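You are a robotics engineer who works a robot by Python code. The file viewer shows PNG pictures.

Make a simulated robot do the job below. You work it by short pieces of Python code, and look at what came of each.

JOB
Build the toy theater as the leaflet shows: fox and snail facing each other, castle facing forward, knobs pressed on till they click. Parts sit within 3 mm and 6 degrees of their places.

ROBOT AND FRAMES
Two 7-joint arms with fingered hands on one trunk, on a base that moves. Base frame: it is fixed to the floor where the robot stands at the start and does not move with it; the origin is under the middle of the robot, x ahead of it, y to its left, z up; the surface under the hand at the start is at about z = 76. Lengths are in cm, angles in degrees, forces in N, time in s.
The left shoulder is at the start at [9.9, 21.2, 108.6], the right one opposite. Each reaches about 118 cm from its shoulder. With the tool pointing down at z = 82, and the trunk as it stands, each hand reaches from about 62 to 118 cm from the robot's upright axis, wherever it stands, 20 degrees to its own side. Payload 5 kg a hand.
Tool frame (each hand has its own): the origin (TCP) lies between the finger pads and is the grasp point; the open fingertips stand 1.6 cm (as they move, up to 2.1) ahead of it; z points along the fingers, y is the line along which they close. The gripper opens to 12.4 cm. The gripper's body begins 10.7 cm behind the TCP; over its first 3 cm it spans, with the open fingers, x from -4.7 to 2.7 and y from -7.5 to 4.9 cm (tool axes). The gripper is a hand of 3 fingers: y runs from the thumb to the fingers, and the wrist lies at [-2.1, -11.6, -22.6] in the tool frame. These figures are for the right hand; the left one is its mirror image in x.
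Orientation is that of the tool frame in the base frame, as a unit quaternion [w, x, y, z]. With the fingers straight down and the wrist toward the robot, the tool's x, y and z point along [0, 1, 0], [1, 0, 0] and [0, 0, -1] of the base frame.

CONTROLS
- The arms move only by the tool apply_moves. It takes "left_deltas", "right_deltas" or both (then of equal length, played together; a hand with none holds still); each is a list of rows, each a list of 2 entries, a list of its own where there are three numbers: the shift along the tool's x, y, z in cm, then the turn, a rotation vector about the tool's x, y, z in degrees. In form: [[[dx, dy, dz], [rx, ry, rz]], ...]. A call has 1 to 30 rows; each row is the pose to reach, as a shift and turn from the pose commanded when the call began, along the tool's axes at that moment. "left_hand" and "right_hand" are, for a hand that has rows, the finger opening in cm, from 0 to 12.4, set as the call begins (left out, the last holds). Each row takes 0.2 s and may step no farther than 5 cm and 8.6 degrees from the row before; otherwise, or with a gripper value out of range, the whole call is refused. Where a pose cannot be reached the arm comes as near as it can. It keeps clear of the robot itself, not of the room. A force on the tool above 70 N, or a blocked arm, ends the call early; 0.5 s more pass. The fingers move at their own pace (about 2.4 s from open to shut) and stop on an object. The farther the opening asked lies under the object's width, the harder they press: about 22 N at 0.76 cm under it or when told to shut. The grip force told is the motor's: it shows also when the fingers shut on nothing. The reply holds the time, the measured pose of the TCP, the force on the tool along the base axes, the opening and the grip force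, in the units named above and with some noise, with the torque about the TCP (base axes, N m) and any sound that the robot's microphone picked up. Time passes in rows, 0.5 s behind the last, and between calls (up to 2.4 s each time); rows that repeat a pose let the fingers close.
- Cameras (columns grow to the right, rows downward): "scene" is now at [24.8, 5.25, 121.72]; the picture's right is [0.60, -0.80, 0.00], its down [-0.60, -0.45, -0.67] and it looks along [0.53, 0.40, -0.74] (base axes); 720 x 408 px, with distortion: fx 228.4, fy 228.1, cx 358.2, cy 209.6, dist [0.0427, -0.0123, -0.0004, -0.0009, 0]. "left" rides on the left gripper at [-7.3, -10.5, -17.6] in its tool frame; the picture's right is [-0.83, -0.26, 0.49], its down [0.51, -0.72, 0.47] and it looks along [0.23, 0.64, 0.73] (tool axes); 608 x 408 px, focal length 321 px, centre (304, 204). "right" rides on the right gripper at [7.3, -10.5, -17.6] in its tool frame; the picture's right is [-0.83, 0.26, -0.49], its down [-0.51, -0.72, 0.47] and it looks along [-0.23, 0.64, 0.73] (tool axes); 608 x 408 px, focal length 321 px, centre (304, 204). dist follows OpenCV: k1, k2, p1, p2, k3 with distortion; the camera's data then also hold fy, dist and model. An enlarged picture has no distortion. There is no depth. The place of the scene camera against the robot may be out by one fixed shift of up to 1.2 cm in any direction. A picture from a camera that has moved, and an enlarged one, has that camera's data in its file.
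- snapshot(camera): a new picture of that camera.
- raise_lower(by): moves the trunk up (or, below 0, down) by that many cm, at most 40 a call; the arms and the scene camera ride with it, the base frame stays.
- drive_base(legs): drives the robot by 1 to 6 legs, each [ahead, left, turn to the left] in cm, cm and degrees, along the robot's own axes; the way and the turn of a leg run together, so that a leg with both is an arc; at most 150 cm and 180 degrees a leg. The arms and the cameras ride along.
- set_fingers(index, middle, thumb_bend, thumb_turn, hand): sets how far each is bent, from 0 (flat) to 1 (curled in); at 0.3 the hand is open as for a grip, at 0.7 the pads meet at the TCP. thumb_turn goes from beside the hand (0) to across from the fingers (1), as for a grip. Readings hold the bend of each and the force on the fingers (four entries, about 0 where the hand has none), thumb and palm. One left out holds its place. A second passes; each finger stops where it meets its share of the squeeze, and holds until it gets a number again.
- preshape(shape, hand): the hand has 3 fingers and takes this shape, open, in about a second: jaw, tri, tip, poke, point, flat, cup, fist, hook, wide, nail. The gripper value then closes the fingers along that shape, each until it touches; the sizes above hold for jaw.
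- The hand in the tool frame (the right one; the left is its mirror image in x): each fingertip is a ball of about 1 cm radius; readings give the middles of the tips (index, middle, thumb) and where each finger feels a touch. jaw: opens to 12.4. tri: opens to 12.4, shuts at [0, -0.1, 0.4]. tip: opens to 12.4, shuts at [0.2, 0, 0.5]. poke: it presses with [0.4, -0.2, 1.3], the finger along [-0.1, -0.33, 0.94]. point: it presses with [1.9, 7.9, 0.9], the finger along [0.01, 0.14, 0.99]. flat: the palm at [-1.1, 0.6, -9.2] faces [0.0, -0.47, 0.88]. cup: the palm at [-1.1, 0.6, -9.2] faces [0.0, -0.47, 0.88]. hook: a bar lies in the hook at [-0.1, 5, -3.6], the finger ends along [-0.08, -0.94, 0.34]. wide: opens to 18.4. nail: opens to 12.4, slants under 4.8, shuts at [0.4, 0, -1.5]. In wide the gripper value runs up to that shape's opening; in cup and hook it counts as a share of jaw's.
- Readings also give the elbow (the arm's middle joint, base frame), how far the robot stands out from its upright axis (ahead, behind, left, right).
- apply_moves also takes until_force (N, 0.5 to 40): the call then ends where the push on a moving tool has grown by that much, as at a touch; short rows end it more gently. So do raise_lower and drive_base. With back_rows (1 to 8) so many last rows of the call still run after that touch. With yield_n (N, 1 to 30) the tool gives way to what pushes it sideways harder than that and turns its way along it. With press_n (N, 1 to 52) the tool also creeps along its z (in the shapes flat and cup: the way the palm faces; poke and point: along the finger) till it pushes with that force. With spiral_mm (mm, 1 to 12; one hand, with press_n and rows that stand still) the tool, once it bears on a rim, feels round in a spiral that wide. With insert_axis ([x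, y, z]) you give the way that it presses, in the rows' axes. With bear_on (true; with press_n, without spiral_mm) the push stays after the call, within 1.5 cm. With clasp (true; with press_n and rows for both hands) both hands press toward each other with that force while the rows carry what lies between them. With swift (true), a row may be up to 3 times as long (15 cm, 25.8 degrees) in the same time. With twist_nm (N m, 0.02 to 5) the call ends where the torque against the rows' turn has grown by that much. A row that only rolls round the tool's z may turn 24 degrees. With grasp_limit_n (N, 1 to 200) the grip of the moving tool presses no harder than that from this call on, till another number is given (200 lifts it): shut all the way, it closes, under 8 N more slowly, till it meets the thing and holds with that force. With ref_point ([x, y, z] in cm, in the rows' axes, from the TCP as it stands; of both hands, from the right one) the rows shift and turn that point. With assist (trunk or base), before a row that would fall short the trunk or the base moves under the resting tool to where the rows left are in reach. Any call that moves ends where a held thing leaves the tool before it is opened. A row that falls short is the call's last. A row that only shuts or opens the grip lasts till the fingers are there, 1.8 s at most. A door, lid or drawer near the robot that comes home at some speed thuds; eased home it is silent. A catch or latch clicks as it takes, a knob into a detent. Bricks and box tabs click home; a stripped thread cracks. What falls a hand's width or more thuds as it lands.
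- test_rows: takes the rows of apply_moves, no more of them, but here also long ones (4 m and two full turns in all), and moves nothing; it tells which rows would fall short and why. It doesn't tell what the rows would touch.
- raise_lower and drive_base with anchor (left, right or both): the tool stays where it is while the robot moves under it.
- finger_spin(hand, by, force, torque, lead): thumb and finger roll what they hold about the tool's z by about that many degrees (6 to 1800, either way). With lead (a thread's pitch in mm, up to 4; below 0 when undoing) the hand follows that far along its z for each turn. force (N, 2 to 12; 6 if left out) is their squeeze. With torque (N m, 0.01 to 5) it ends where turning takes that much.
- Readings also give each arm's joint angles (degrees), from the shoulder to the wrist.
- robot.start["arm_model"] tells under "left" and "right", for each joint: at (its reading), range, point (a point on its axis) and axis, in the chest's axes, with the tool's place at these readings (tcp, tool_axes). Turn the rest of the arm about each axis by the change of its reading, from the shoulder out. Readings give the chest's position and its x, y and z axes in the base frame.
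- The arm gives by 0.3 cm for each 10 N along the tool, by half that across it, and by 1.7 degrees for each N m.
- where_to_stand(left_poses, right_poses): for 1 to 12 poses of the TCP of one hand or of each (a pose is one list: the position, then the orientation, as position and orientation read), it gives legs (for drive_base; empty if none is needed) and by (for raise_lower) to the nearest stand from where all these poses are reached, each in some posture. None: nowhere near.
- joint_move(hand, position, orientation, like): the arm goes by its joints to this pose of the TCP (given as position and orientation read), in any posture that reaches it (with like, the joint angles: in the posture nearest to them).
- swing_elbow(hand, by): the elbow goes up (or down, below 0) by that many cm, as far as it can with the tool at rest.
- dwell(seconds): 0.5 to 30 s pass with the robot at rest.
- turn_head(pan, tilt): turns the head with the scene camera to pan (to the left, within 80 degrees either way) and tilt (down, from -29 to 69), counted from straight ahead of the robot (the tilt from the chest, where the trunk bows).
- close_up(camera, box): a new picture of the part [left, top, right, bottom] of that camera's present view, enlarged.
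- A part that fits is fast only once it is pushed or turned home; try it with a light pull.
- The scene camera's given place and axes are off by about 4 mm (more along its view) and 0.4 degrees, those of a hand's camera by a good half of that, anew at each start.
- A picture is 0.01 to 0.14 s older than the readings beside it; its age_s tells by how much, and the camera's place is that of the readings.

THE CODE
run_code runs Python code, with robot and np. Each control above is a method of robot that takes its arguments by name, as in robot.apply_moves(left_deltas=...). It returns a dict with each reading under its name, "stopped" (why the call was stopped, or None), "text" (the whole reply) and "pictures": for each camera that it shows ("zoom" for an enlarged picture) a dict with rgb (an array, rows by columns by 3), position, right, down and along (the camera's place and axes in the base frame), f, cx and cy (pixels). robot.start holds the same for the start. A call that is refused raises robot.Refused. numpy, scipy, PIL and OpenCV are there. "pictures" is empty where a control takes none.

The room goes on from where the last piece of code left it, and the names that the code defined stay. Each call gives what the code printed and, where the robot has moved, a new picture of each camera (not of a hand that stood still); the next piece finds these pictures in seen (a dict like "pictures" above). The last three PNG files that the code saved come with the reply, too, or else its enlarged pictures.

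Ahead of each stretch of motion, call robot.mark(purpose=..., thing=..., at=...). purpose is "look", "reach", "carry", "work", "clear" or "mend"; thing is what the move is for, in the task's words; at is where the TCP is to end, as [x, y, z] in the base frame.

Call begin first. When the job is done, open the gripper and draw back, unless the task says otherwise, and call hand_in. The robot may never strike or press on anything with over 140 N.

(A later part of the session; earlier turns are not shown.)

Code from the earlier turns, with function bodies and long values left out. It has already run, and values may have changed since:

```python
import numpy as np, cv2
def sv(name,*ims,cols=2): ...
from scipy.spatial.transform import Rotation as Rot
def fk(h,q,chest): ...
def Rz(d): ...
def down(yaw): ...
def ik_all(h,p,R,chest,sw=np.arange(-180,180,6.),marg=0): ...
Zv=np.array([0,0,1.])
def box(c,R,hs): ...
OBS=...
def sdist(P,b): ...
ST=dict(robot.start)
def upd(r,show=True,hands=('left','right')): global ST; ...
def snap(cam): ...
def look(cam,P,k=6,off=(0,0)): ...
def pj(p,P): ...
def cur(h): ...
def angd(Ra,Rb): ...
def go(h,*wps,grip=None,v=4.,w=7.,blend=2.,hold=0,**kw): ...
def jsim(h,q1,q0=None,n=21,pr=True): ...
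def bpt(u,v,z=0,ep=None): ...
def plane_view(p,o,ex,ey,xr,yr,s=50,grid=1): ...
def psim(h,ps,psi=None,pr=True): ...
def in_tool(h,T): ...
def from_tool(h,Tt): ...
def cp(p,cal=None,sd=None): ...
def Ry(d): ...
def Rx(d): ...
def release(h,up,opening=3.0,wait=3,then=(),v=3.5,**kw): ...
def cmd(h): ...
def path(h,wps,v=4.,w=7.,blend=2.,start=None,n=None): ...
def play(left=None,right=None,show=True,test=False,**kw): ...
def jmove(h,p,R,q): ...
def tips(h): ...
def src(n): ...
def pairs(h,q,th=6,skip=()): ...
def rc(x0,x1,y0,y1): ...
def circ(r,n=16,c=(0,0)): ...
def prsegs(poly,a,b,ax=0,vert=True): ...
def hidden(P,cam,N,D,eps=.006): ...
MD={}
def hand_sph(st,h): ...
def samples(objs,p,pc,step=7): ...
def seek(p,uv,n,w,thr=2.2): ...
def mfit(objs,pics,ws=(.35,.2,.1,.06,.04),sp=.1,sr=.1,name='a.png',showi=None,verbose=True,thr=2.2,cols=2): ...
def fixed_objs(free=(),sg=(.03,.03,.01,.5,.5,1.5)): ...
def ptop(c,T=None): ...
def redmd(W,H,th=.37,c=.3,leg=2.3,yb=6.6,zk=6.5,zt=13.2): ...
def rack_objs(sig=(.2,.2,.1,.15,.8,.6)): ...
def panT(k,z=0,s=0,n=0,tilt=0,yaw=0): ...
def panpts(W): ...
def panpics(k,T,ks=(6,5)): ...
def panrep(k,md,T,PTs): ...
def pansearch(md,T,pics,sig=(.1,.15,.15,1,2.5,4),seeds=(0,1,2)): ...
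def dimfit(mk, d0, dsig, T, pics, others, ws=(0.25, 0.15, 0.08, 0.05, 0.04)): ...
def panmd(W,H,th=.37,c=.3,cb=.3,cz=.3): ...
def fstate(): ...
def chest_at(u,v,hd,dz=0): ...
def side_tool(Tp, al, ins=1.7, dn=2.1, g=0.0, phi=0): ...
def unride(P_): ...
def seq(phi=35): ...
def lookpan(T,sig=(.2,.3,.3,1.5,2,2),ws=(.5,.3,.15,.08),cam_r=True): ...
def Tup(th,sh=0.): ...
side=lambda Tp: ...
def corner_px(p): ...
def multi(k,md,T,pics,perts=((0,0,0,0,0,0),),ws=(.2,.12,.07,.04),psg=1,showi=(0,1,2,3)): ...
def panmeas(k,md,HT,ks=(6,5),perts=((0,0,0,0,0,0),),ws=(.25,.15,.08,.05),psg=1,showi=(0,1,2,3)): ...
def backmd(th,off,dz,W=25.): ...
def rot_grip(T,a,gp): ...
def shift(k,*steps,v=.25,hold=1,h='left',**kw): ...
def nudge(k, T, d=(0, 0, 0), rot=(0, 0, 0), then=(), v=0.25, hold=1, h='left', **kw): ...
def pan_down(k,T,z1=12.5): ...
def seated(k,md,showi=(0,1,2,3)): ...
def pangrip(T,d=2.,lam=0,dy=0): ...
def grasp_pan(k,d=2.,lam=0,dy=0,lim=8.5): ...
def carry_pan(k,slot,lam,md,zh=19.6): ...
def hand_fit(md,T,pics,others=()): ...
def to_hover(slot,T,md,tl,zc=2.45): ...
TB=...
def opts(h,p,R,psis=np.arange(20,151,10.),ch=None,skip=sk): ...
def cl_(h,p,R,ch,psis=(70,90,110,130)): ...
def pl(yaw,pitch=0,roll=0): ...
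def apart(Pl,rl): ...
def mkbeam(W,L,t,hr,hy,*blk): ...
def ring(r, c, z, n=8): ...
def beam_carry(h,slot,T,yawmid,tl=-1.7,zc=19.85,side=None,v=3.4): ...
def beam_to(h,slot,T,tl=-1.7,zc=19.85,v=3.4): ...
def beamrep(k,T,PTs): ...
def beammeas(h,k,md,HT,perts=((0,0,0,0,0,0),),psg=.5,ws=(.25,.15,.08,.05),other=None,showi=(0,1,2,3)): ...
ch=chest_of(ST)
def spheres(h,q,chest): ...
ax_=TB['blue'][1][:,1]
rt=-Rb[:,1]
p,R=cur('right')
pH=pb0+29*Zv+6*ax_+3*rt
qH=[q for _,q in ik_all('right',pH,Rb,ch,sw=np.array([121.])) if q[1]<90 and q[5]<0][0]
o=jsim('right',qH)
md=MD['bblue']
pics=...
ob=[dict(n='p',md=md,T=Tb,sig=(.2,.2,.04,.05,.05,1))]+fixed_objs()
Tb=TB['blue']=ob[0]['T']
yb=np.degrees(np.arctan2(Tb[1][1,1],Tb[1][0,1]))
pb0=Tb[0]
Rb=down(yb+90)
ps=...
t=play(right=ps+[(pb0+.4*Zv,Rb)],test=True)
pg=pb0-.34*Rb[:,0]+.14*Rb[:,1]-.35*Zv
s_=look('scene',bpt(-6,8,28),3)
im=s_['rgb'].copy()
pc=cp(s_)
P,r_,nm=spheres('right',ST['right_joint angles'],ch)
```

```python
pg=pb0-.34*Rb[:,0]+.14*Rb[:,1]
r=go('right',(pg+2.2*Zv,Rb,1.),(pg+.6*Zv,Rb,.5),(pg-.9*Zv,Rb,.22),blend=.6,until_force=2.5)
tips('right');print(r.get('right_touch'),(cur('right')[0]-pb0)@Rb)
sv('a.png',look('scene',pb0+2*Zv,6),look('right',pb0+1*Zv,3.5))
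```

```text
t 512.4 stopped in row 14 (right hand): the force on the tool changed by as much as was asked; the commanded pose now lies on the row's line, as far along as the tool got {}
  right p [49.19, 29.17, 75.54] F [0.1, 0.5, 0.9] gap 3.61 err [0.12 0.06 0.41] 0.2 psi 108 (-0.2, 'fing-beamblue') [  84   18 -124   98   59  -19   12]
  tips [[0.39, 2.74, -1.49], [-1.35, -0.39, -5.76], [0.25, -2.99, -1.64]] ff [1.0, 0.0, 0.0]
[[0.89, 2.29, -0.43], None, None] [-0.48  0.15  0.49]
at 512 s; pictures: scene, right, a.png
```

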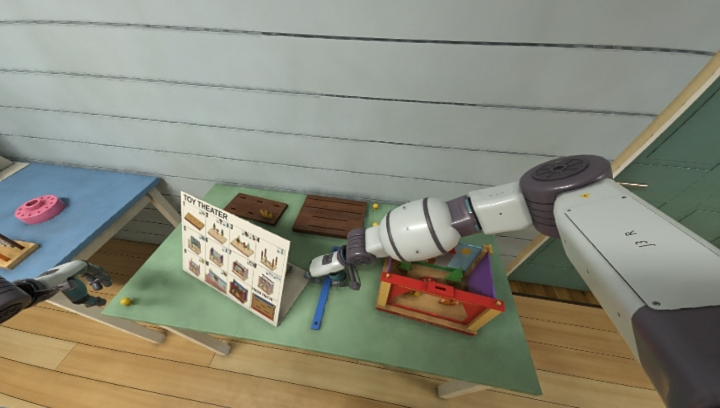

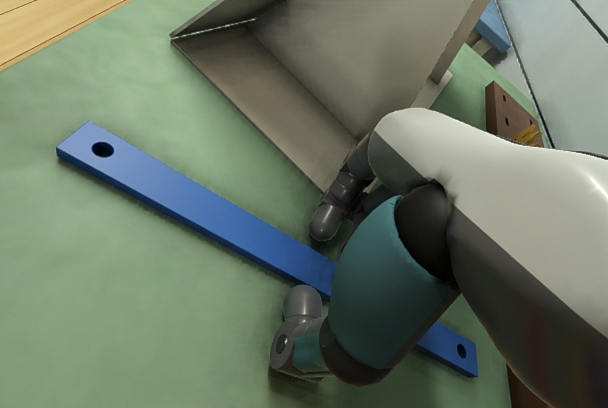

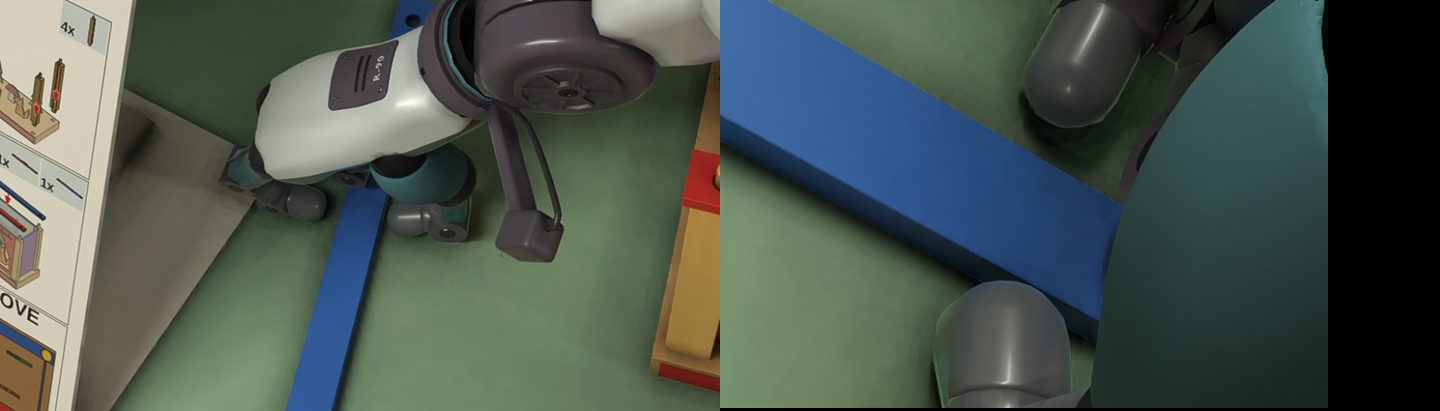

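```python
r=play(right=[cur('right')]*8,right_hand=0,grasp_limit_n=6.5,press_n=3)
tips('right');print(ST['right_grasp_force'],r.get('right_touch'),(cur('right')[0]-pb0)@Rb)
pics=[look('right',Tb[0]-12.5*ax_,3.5),look('right',Tb[0]+12.5*ax_,5),look('right',Tb[0]+1*Zv,3),look('scene',Tb[0],5),snap('right'),look('scene',bpt(0,5,10),3.5)]
ob=[dict(n='p',md=md,T=Tb,sig=(.25,.2,.2,.7,4,2))]+fixed_objs();mfit(ob,pics,ws=(.4,.25,.15,.08,.05),showi=(0,1,2,3));T=ob[0]['T'];HT=in_tool('right',T)
print(T[0],Rot.from_matrix(Tb[1].T@T[1]).as_rotvec(degrees=True),HT[0])
```

```text
t 516.0 None {'right_mean force': [0.28, -0.11, 2.77]}
  right p [49.23, 29.07, 75.45] F [-0.3, 0.3, 2.3] gap 1.83 err [ 0.04 -0.1  -0.09] 0.2 psi 108 (-0.2, 'fing-beamblue') [  84   18 -124   98   59  -19   12]
  tips [[0.52, 1.62, -1.54], [-1.29, -0.29, -7.04], [0.35, -2.13, -1.72]] ff [5.4, 0.0, 6.0]
6.7 [[0.39, 0.95, -1.14], None, [0.19, -1.32, -1.25]] [-0.47  0.04  0.58]
inliers [212   2  46  33  48  30   0  55  19  30 111 124] [(67, 0.58), (60, 0.52), (19, 0.3), (133, 0.36), (56, 0.24), (479, 0.33)]
[48.86 28.81 75.98] [ 0.2   0.12 -0.07] [ 0.44 -0.09 -0.53]
at 516 s; pictures: scene, right, a.png
```

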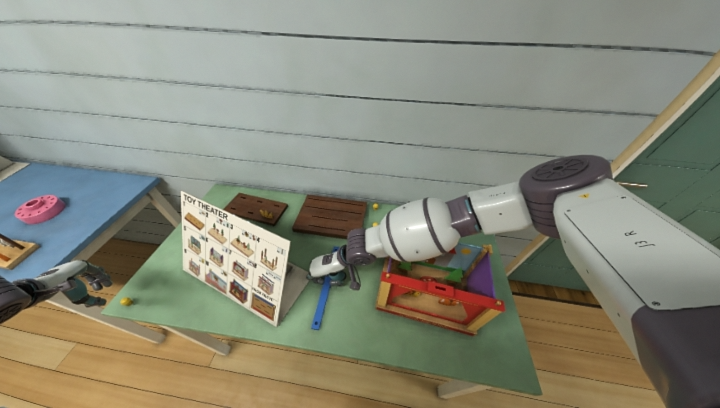

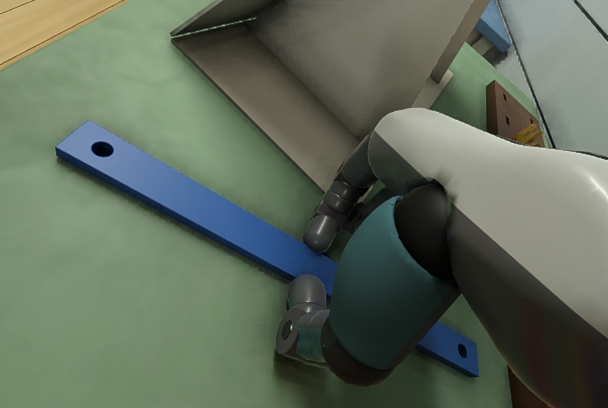

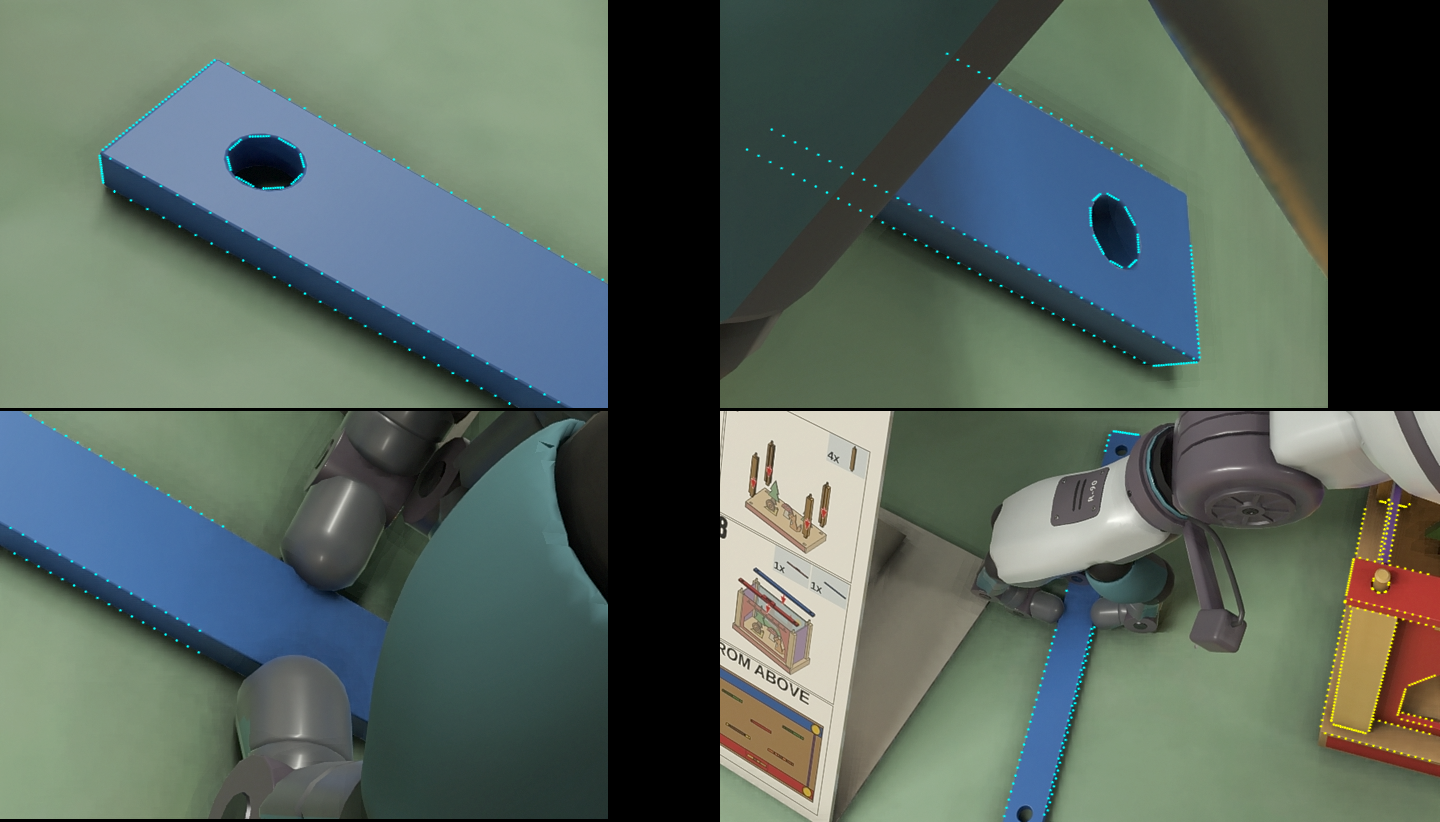

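```python
robot.mark(purpose='carry',thing='blue beam',at=list(map(float,bpt(8.2,0,16.4))))
p,R=cur('right');r=go('right',(p+.8*Zv,R,.4),(p+2.2*Zv,R,.7),blend=.5);tips('right');print(ST['right_grasp_force'],r.get('right_touch'))
T1=from_tool('right',HT)
pics=[look('right',T1[0]-12.5*ax_,3.5),look('right',T1[0]+12.5*ax_,5),look('right',T1[0]+1*Zv,3),look('scene',T1[0],5),snap('right'),look('scene',bpt(0,5,10),3.5)]
ob=[dict(n='p',md=md,T=T1,sig=(.25,.2,.3,2,5,2))]+fixed_objs();mfit(ob,pics,ws=(.4,.25,.15,.08,.05),showi=(0,1,2,3));T=ob[0]['T'];H2=in_tool('right',T)
print(T[0],'in-hand change',(H2[0]-HT[0])@HT[1],Rot.from_matrix(HT[1].T@H2[1]).as_rotvec(degrees=True))
```

```text
t 517.5 None {}
  right p [49.25, 28.95, 77.57] F [0.4, -0.8, -0.3] gap 1.57 err [ 0.02 -0.12 -0.08] 0.1 psi 108 (-0.5, 'tip-beamblue') [  85   19 -123  100   60  -20   12]
  tips [[0.51, 1.61, -1.41], [-1.29, -0.29, -7.04], [0.32, -2.23, -1.57]] ff [4.6, 0.0, 5.1]
6.6 [[0.07, 0.93, -0.58], None, [-0.28, -1.49, -0.63]]
inliers [ 83  17  47  33  50  32   0  68  22  30 109 117] [(3, 0.16), (22, 1.58), (6, 0.95), (138, 0.25), (20, 0.54), (501, 0.31)]
[48.69 28.63 77.82] in-hand change [-0.03 -0.19 -0.27] [1.55 8.9  1.3 ]
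at 517 s; pictures: scene, right, a.png
```

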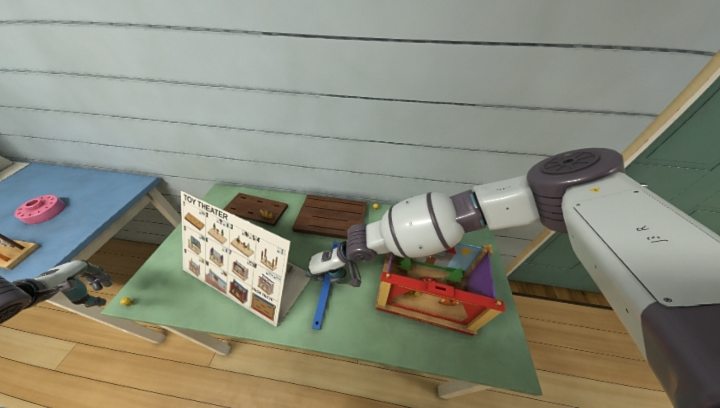

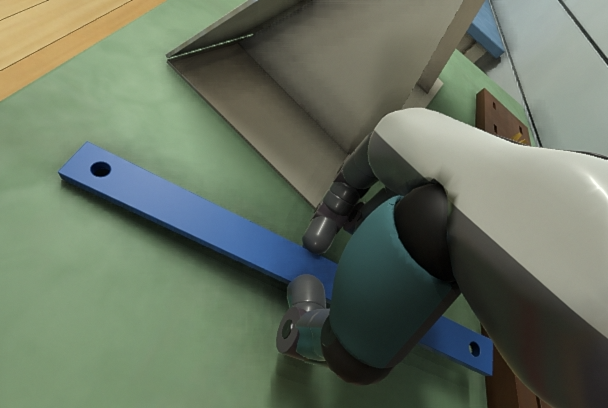

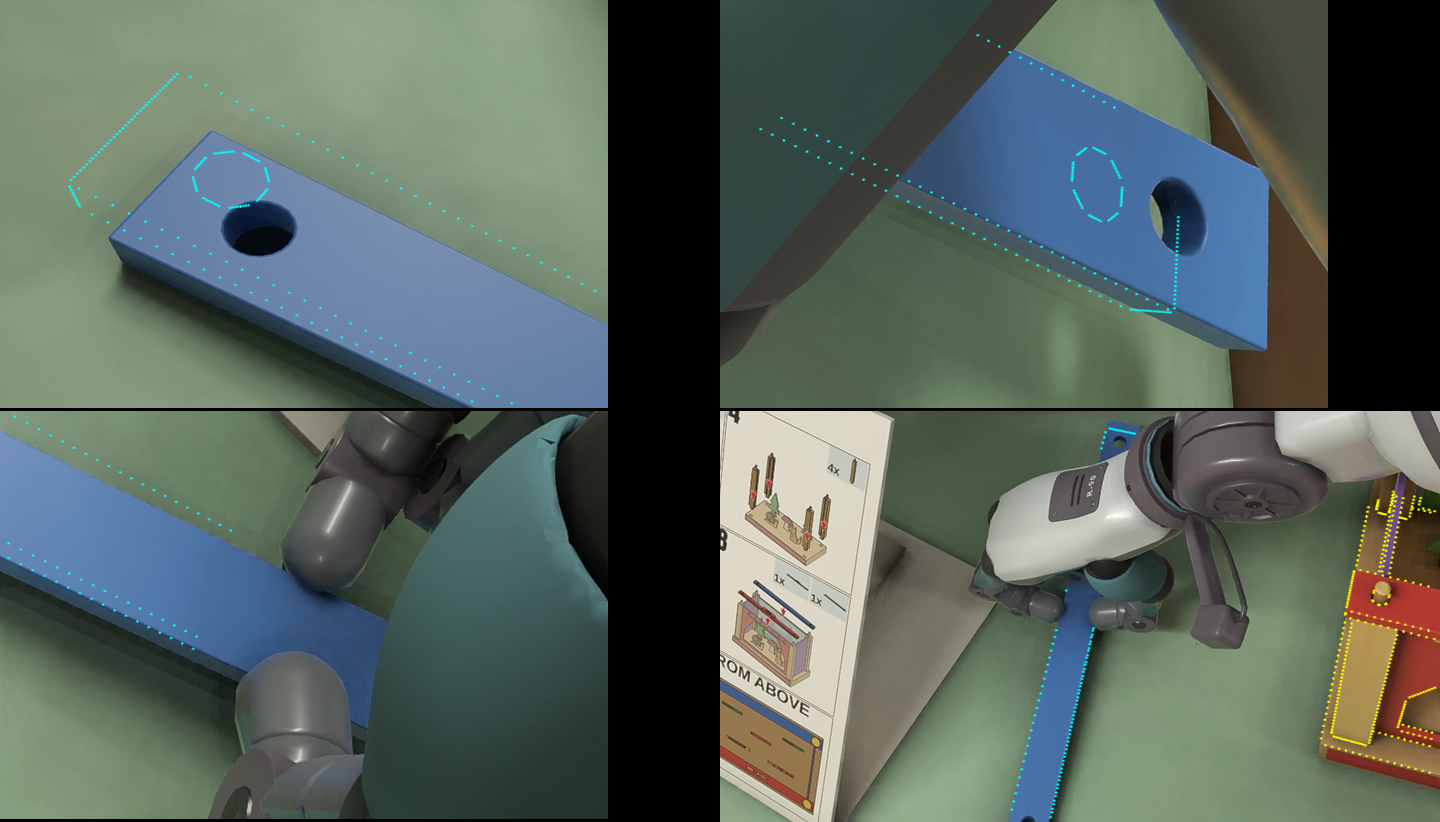

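```python
print(OBS['rack'],(OBS['rack'][0]-Tb[0])@Tb[1])
best=None
for tl in (6,7,8):
  for dz in (0,-.2):
    T0_=(T1[0]+dz*Zv,T1[1]@Rx(tl));pp=[dict(p_,dc=np.zeros(6)) for p_ in pics];ob=[dict(n='p',md=md,T=T0_,sig=(.25,.2,.3,1.5,4,2))]+fixed_objs();n=mfit(ob,pp,ws=(.4,.25,.15,.08,.05),name=None,verbose=False)[0]
    if best is None or n>best[0]: best=(n,ob,pp)
_,ob,pp=best;mfit(ob,pp,ws=(.06,.04),showi=(0,1,2,3));T=ob[0]['T'];H2=in_tool('right',T)
print(T[0],Rot.from_matrix(Tb[1].T@T[1]).as_rotvec(degrees=True),'ends',T[0]+14.8*T[1][:,1],T[0]-14.8*T[1][:,1],'in tool',H2[0])
z=look('scene',Tb[0]+20*ax_+3*Zv,6);sv('b.png',plane_view(z,np.r_[Tb[0][:2],79.55],Tb[1][:,0],ax_,(-15,12),(10,32),s=28),z)
```

```text
(array([75.05, 46.5 , 77.1 ]), array([[ 0.91, -0.41,  0.  ],
       [ 0.41,  0.91,  0.  ],
       [ 0.  ,  0.  ,  1.  ]]), array([11. , 14. ,  1.2])) [-5.56 31.13  1.08]
inliers [185  17  47  33  49  32   0  66  22  30 109 123] [(58, 0.4), (39, 0.78), (19, 0.26), (139, 0.28), (49, 0.25), (504, 0.31)]
[48.9  28.71 77.77] [6.24 8.71 0.65] ends [62.34 34.7  79.38] [35.46 22.73 76.16] in tool [ 0.42 -0.07 -0.2 ]
at 517 s; pictures: a.png, b.png
```

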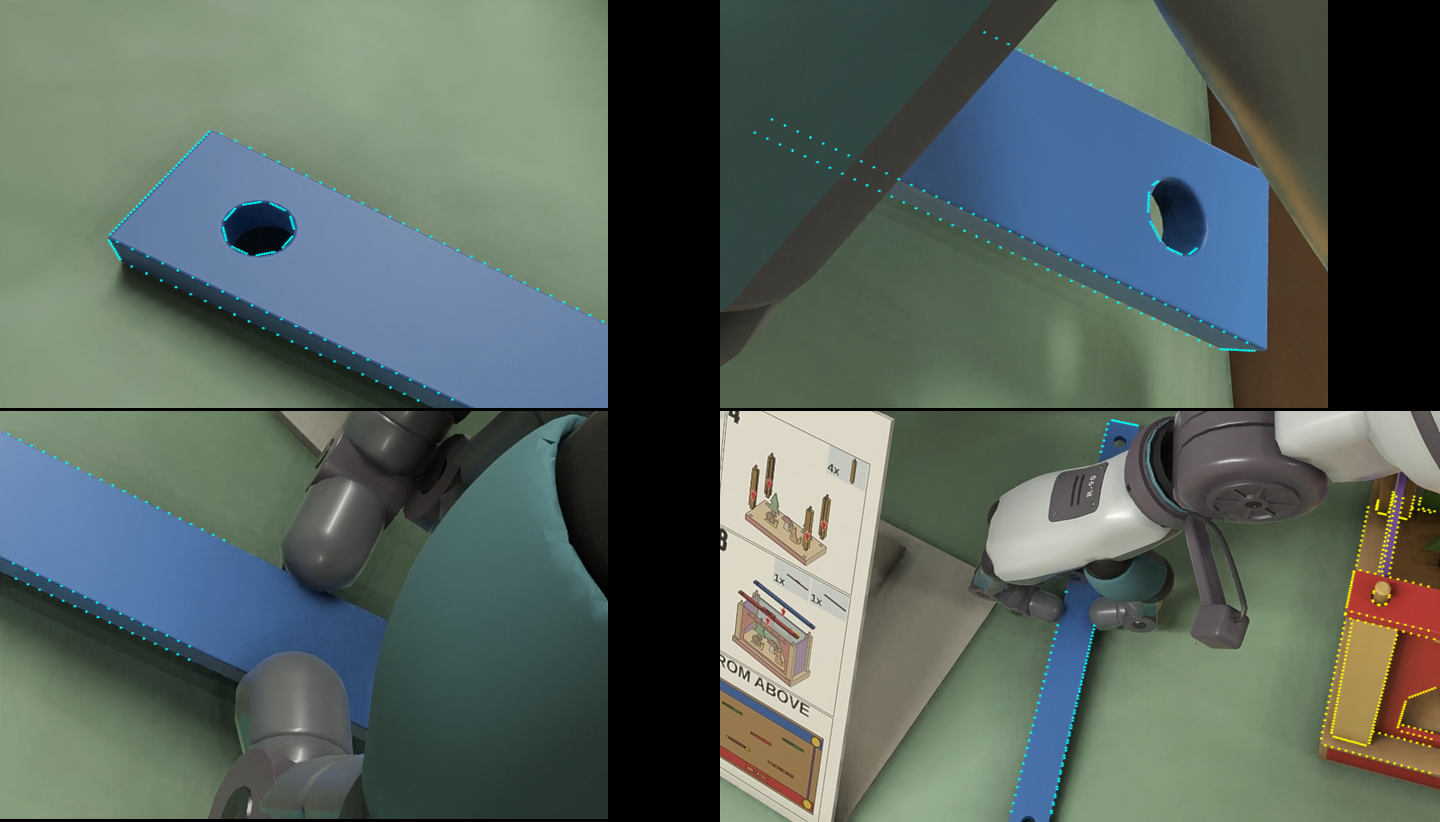

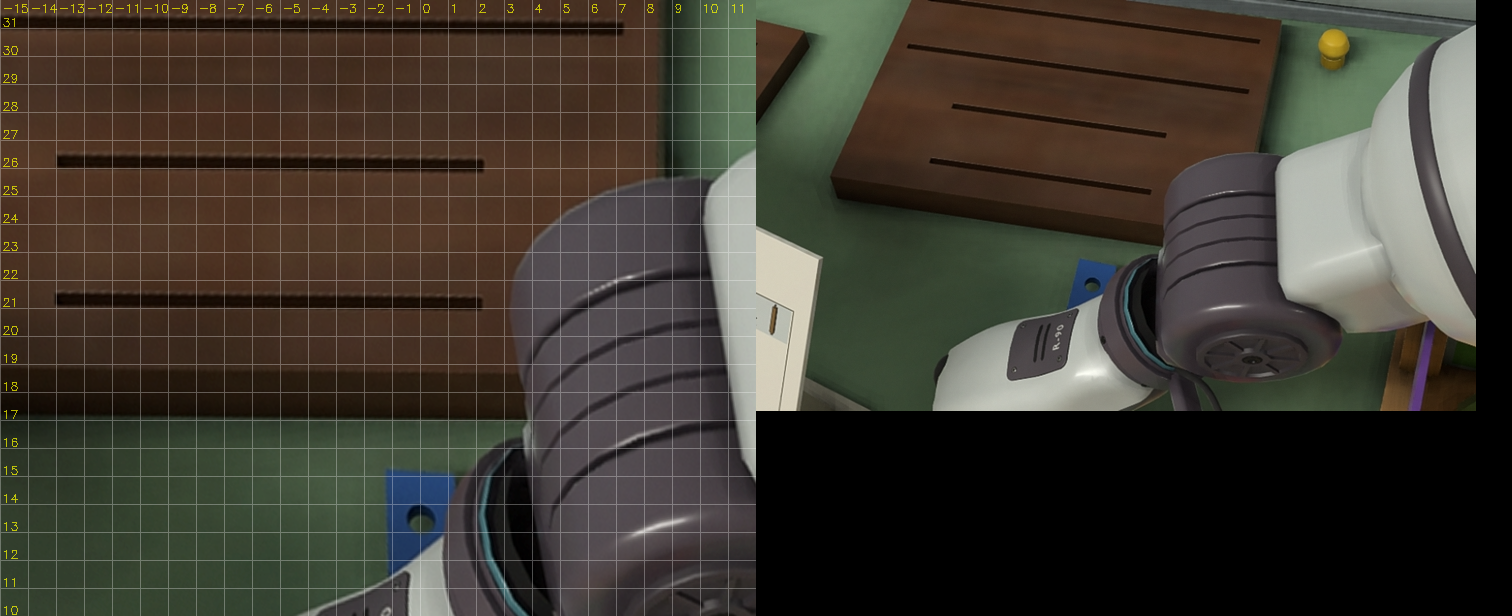

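```python
OBS.pop('beamblue',None);OBS['rack']=box(Tb[0]+Tb[1]@[-5.6,29,1.3],Tb[1],[14.2,9.9,1.3])
p,R=cmd('right');w=[(p+.35*Zv+1*ax_,R,.8),(p+.35*Zv+7.3*ax_,R,1.2),(p-.4*Zv+7.5*ax_,R,.3)]
ps=path('right',w,blend=1.);o_=psim('right',ps);print([x[2] for x in o_],play(right=ps,test=True));print(pairs('right',o_[-1][1],5))
```

```text
unreach 0 min (1.0, 'fore-postBL') psi [108, 108, 108, 108] end q [  84.   18. -120.   89.   87.  -20.  -17.] marg 24
[(3.1, 'fore-L'), (3.3, 'fore-L'), (3.4, 'fore-L'), (3.1, 'fore-postBL'), (2.6, 'fore-postBL'), (2.1, 'fore-postBL'), (1.8, 'fore-postBL'), (1.6, 'fore-postBL'), (1.3, 'fore-postBL'), (1.1, 'fore-postBL'), (1.0, 'fore-postBL')] every row is in reach
right fingertips at the last pose, as now bent (base frame): [[54.9, 33.3, 78.5], [57.3, 32.3, 84.2], [56.6, 29.9, 78.7]]
{'knuck-table': 4.3, 'fing-table': 2.2, 'fore-postBL': 1.0, 'wrist-postBL': 3.3, 'fore-back': 4.0, 'fore-L': 3.0, 'wrist-L': 4.8}
at 517 s; pictures: scene
```

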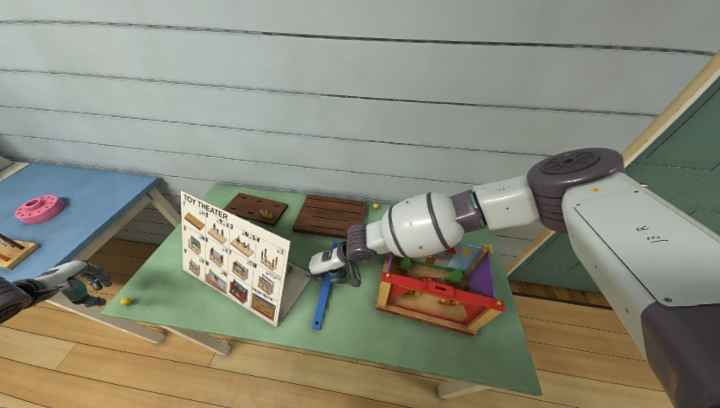

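```python
lf=Rb[:,1];w=[(p+.35*Zv+1*ax_+.3*lf,R,.8),(p+.35*Zv+6.7*ax_+1.4*lf,R,1.2),(p-.38*Zv+6.8*ax_+1.4*lf,R,.3)]
ps=path('right',w,blend=1.);o_=psim('right',ps)
robot.mark(purpose='carry',thing='blue beam',at=list(map(float,ps[-1][0])))
r=play(right=ps);tips('right');print(r.get('right_touch'))
T1=from_tool('right',H2);Tp=(T1[0],T1[1]@Rx(-1.))
pics=[look('right',T1[0]-12.5*T1[1][:,1],3.5),look('right',T1[0]+12.5*T1[1][:,1],5),look('right',T1[0]+1*Zv,3),look('scene',T1[0],5),snap('right'),look('scene',bpt(0,5,10),3.5)]
ob=[dict(n='p',md=md,T=Tp,sig=(.25,.2,.3,1.5,5,2))]+fixed_objs();mfit(ob,pics,ws=(.4,.25,.15,.08,.05),showi=(0,1,2,3));T=ob[0]['T']
print(T[0],Rot.from_matrix(Tb[1].T@T[1]).as_rotvec(degrees=True),'ends',T[0]+14.8*T[1][:,1],T[0]-14.8*T[1][:,1],'in tool',in_tool('right',T)[0])
```

```text
unreach 0 min (2.1, 'fore-postBL') psi [108, 108, 108, 108] end q [  85.   17. -121.   89.   85.  -20.  -13.] marg 24
t 519.6 None {}
  right p [54.91, 33.03, 77.38] F [-0.6, -1.1, 3.6] gap 1.58 err [ 0.02 -0.02  0.14] 0.5 psi 111 (2.3, 'fore-postBL') [  86   16 -124   90   85  -18  -11]
  tips [[0.49, 1.73, -1.34], [-1.29, -0.29, -7.04], [0.32, -2.23, -1.57]] ff [5.3, 0.0, 6.7]
[[0.11, 1.02, -0.68], None, [-0.12, -1.37, -0.58]]
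inliers [221  66  45  33  42  35   0 112  52  29 103 122] [(67, 0.45), (42, 0.44), (19, 0.14), (186, 0.36), (51, 0.16), (596, 0.33)]
[54.59 32.77 77.6 ] [ 5.74  6.8  -0.26] ends [68.12 38.58 79.07] [41.05 26.97 76.13] in tool [ 0.4  -0.11 -0.22]
at 520 s; pictures: scene, right, a.png
```

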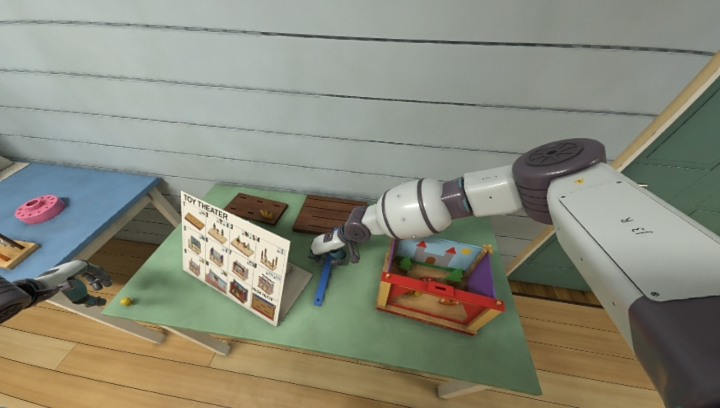

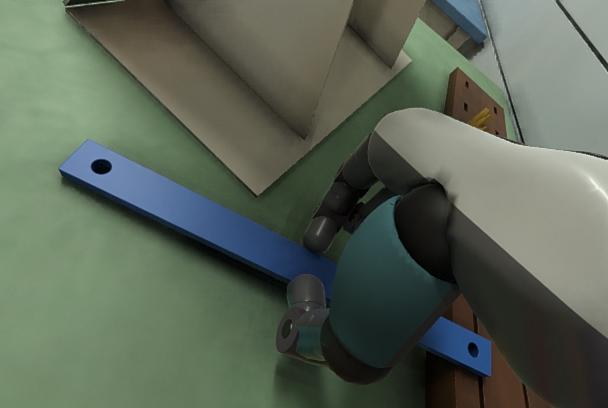

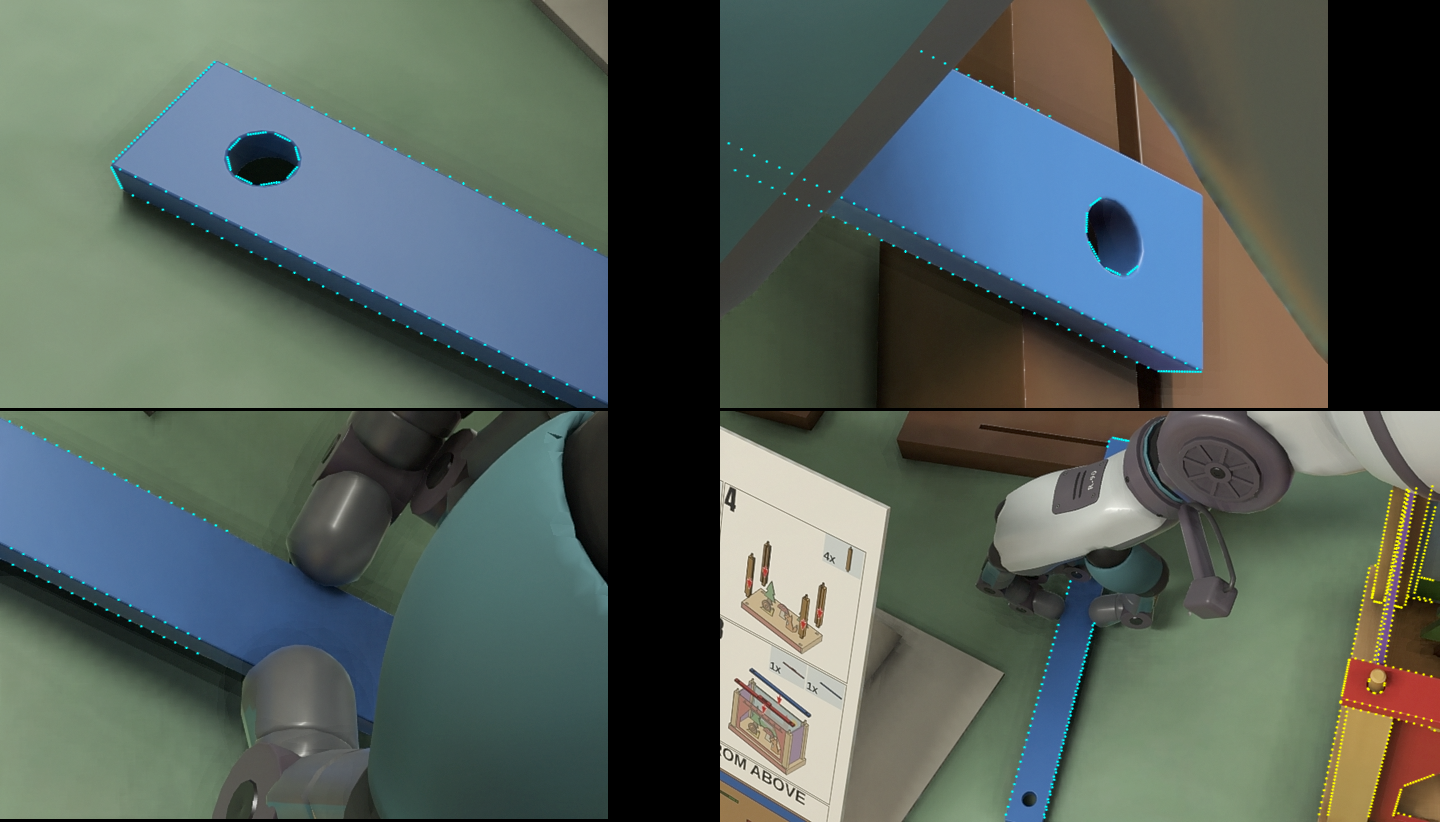

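```python
p,R=cur('right');Tb2=(np.r_[T[0][:2],77.48],Tb[1]@Rz(-.26)@Rx(5.65));Rj=np.c_[-Tb2[1][:,1],-Tb2[1][:,0],-Tb2[1][:,2]];print(angd(Rj,R),np.linalg.det(Rj))
pj_=Tb2[0]+.2*Rj[:,0]-.85*Rj[:,2]
robot.mark(purpose='reach',thing='blue beam',at=list(map(float,pj_)))
ps=[(p,R)]*3+path('right',[(p+1.5*Zv,R,.8),(pj_-3.6*Rj[:,2],Rj,1.2)],blend=1.,start=(p,R));psim('right',ps)
r=play(right=ps,right_hand=4.4)
r=upd(robot.preshape(shape='jaw',hand='right'),False);tips('right')
T1=Tb2;pics=[look('right',T1[0]-12.5*T1[1][:,1],3.5),look('right',T1[0]+12.5*T1[1][:,1],5),look('right',T1[0]+1*Zv,3),look('scene',T1[0],5),snap('right'),look('scene',bpt(0,5,10),3.5)]
ob=[dict(n='p',md=md,T=T1,sig=(.25,.2,.15,.4,1,1.5))]+fixed_objs();mfit(ob,pics,ws=(.4,.25,.15,.08,.05),showi=(0,1,2,3));T=ob[0]['T']
print(T[0],Rot.from_matrix(Tb[1].T@T[1]).as_rotvec(degrees=True),'ends',T[0]+14.8*T[1][:,1],T[0]-14.8*T[1][:,1])
```

```text
5.437277891062426 1.0000000000000002
unreach 0 min (2.4, 'fore-postBL') psi [111, 111, 109] end q [  88.   19. -120.   99.   61.  -23.    9.] marg 23
t 521.7 None {}
  right p [54.06, 32.32, 81.67] F [0.1, -0.4, -0.8] gap 4.36 err [ 0.05 -0.2  -0.22] 0.4 psi 107 (5.7, 'cam-bred') [  88   20 -120   98   61  -22    8]
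  tips [[0.82, 6.79, 0.48], [-1.54, 6.85, 0.52], [0.09, -7.15, 0.35]] ff [0.0, 0.0, 0.1]
inliers [235  68  46  32  44  35   0 112  51  30 104 120] [(64, 0.31), (59, 0.36), (26, 0.22), (182, 0.28), (50, 0.14), (597, 0.33)]
[54.67 32.7  77.47] [ 5.68 -0.14 -0.57] ends [68.2  38.52 78.93] [41.14 26.89 76.01]
at 523 s; pictures: scene, right, a.png
```

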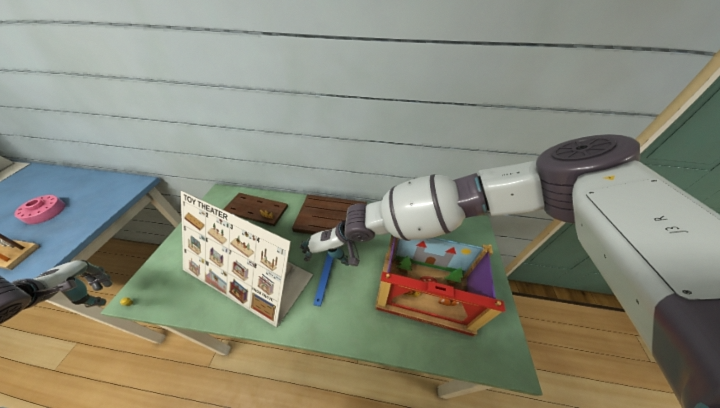

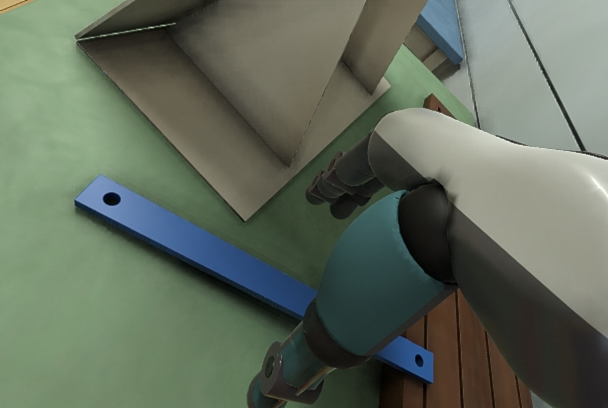

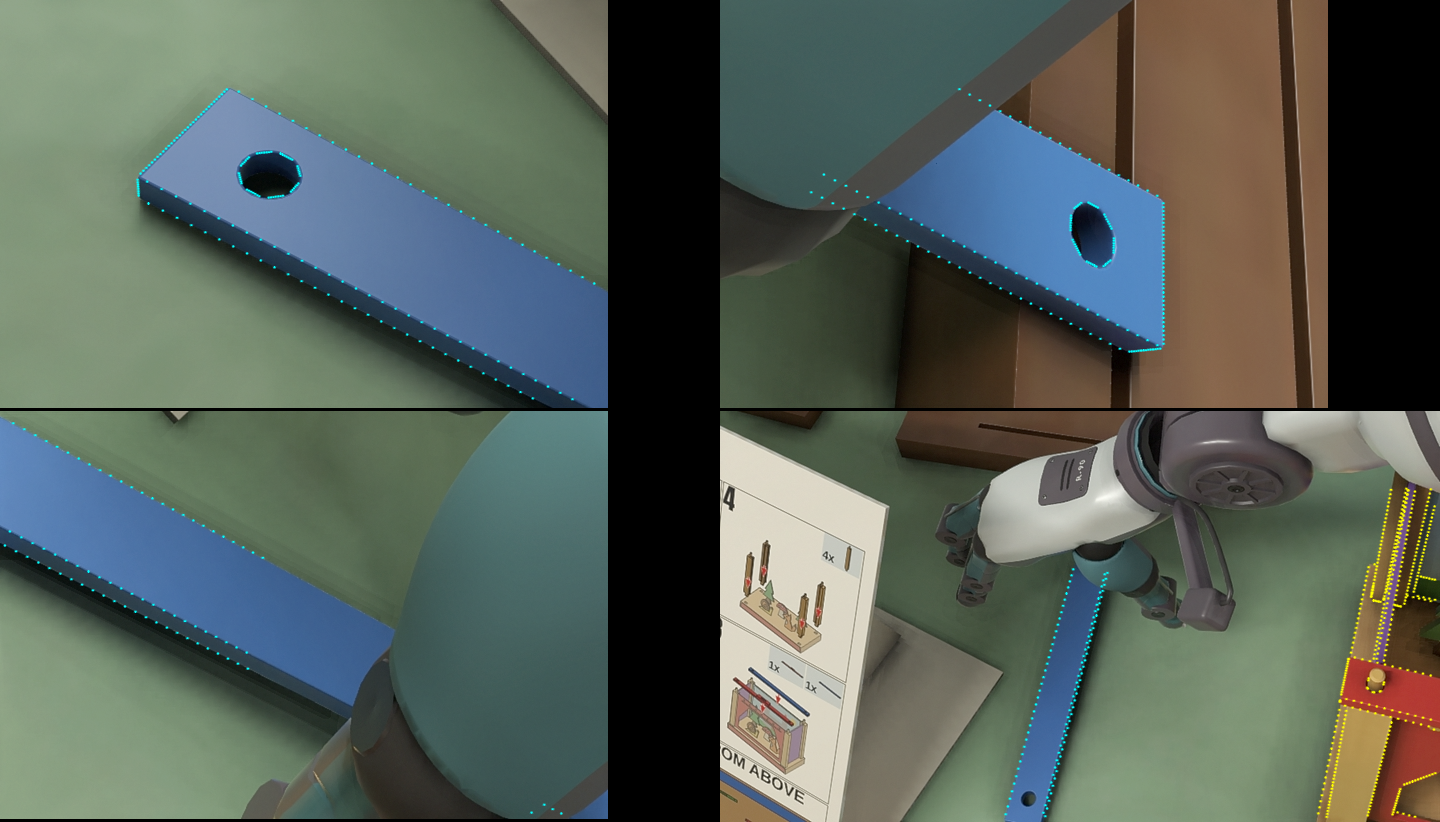

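```python
Tb2=T;Rj=np.c_[-T[1][:,1],-T[1][:,0],-T[1][:,2]]@Rx(-1.5);pj_=T[0]+.4*T[1][:,2]+.2*Rj[:,0]-.42*Rj[:,2]
ps=path('right',[(pj_-1.2*Rj[:,2],Rj,.45),(pj_,Rj,.4)],blend=1.);o_=psim('right',ps);print(len(ps))
r=play(right=ps,right_hand=3.8);print((cur('right')[0]-pj_)@Rj);tips('right')
T1=Tb2;pics=[look('right',T1[0]-12.5*T1[1][:,1],3.5),look('right',T1[0]+12.5*T1[1][:,1],5),look('right',T1[0]+1*Zv,3),look('scene',T1[0],5),snap('right'),look('scene',bpt(0,5,10),3.5)]
ob=[dict(n='p',md=md,T=T1,sig=(.05,.05,.05,.1,.3,.3))]+fixed_objs();mfit(ob,pics,ws=(.3,.15,.08,.05),showi=(0,1,2,3));T=ob[0]['T']
pc=cp(pics[4]);pt=pc['position']-pc_off if False else None
print(in_tool('right',T)[0],pics[4]['dc'])
```

```text
unreach 0 min (3.1, 'fore-postBL') psi [107, 107, 107, 107] end q [  85.   19. -121.   95.   59.  -19.    8.] marg 26
10
t 525.3 None {}
  right p [54.24, 32.72, 78.38] F [0.3, -0.6, -0.7] gap 3.75 err [-0.18  0.13  0.11] 0.1 psi 107 (3.2, 'fore-postBL') [  85   19 -121   95   60  -19    8]
[ 0.1   0.2  -0.12]
  tips [[0.81, 2.76, 0.45], [-1.64, 2.88, 0.55], [0.04, -3.01, 0.37]] ff [0.0, 0.1, 0.0]
inliers [257  48  47  33  42  35   0  97  41  30 107 121] [(66, 0.57), (74, 0.44), (20, 0.19), (164, 0.34), (57, 0.13), (570, 0.34)]
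[-0.28 -0.2   0.93] [-0.11  0.08  0.03 -0.   -0.05  0.01]
at 525 s; pictures: scene, right, a.png
```

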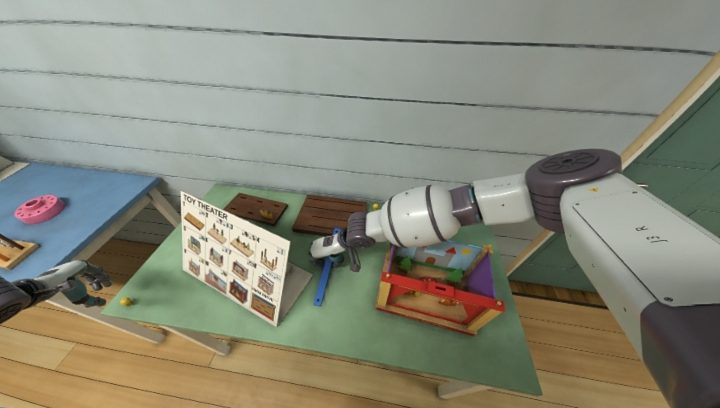

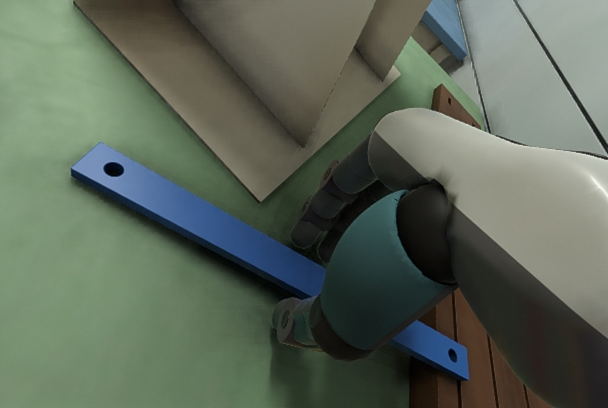

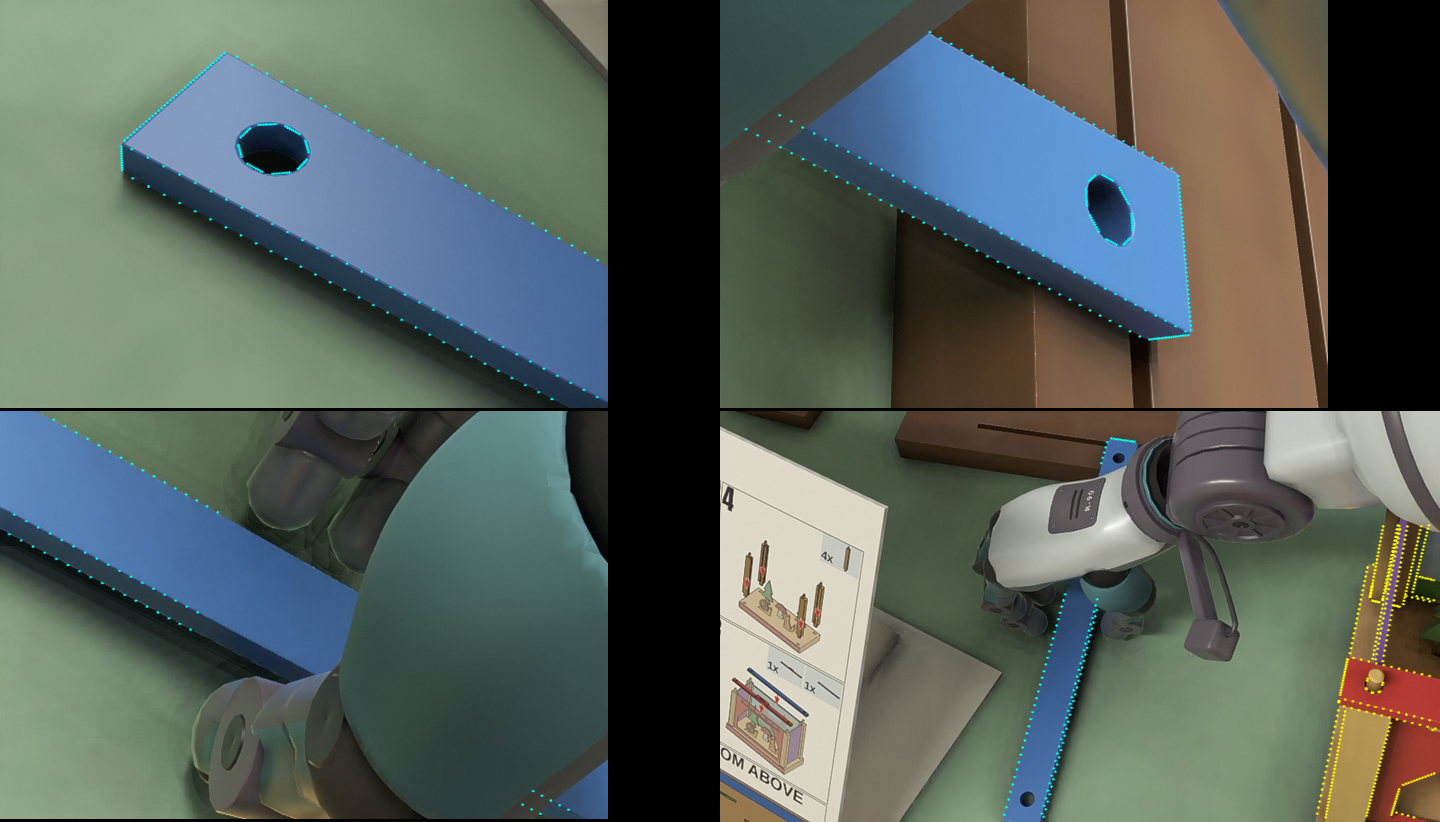

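```python
p,R=cmd('right');p2=p+R@[0,-.1,.14];h='right'
r=play(right=[(p2,R)]*7,right_hand=0,grasp_limit_n=10,show=False)
if ST[h+'_grasp_force']<7: r=play(right=[cmd(h)]*3,show=False)
tips(h);print(' F',ST[h+'_contact_force'],'gap',ST[h+'_finger_gap'],'gf',ST[h+'_grasp_force'],r.get('right_touch'))
def beam_inhand(h,T1,sig=(.2,.15,.15,1,3,1.5),alts=((0,0),)):
    pics=[look(h,T1[0]-12.5*T1[1][:,1],3.5),look(h,T1[0]+12.5*T1[1][:,1],4.5),look(h,T1[0]+.5*Zv,3),look('scene',T1[0],5),snap(h),look('scene',bpt(0,5,10),3.5)];best=None
    for a,b in alts:
        pp=[dict(p_) for p_ in pics];ob=[dict(n='p',md=md,T=(T1[0],T1[1]@Rx(a)@Ry(b)),sig=sig)]+fixed_objs();n=mfit(ob,pp,ws=(.4,.25,.15,.08),name=None,verbose=False)[0]
        if best is None or n>best[0]: best=(n,ob,pp)
    _,ob,pp=best;mfit(ob,pp,ws=(.06,.04),showi=(0,1,2,3));return ob[0]['T']
T=beam_inhand('right',Tb2);HT=in_tool('right',T);print(T[0],Rot.from_matrix(Tb2[1].T@T[1]).as_rotvec(degrees=True),HT[0])
```

```text
tips [[0.87, 1.67, 0.61], [-1.64, 1.77, 0.53], [0.08, -2.18, 0.36]] ff [7.8, 2.0, 9.9]
 F [0.6, 0.3, 0.1] gap 1.63 gf 9.8 [[0.8, 1.0, 0.47], [-1.59, 0.99, 0.52], [-0.01, -1.36, 0.46]]
inliers [234  49  47  33  43  35   0  96  40  30 108 119] [(65, 0.43), (65, 0.26), (20, 0.22), (161, 0.28), (59, 0.15), (561, 0.34)]
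[54.72 32.5  77.41] [ 0.12 -0.54  0.87] [-0.21 -0.19  0.77]
at 527 s; pictures: scene, right, a.png
```

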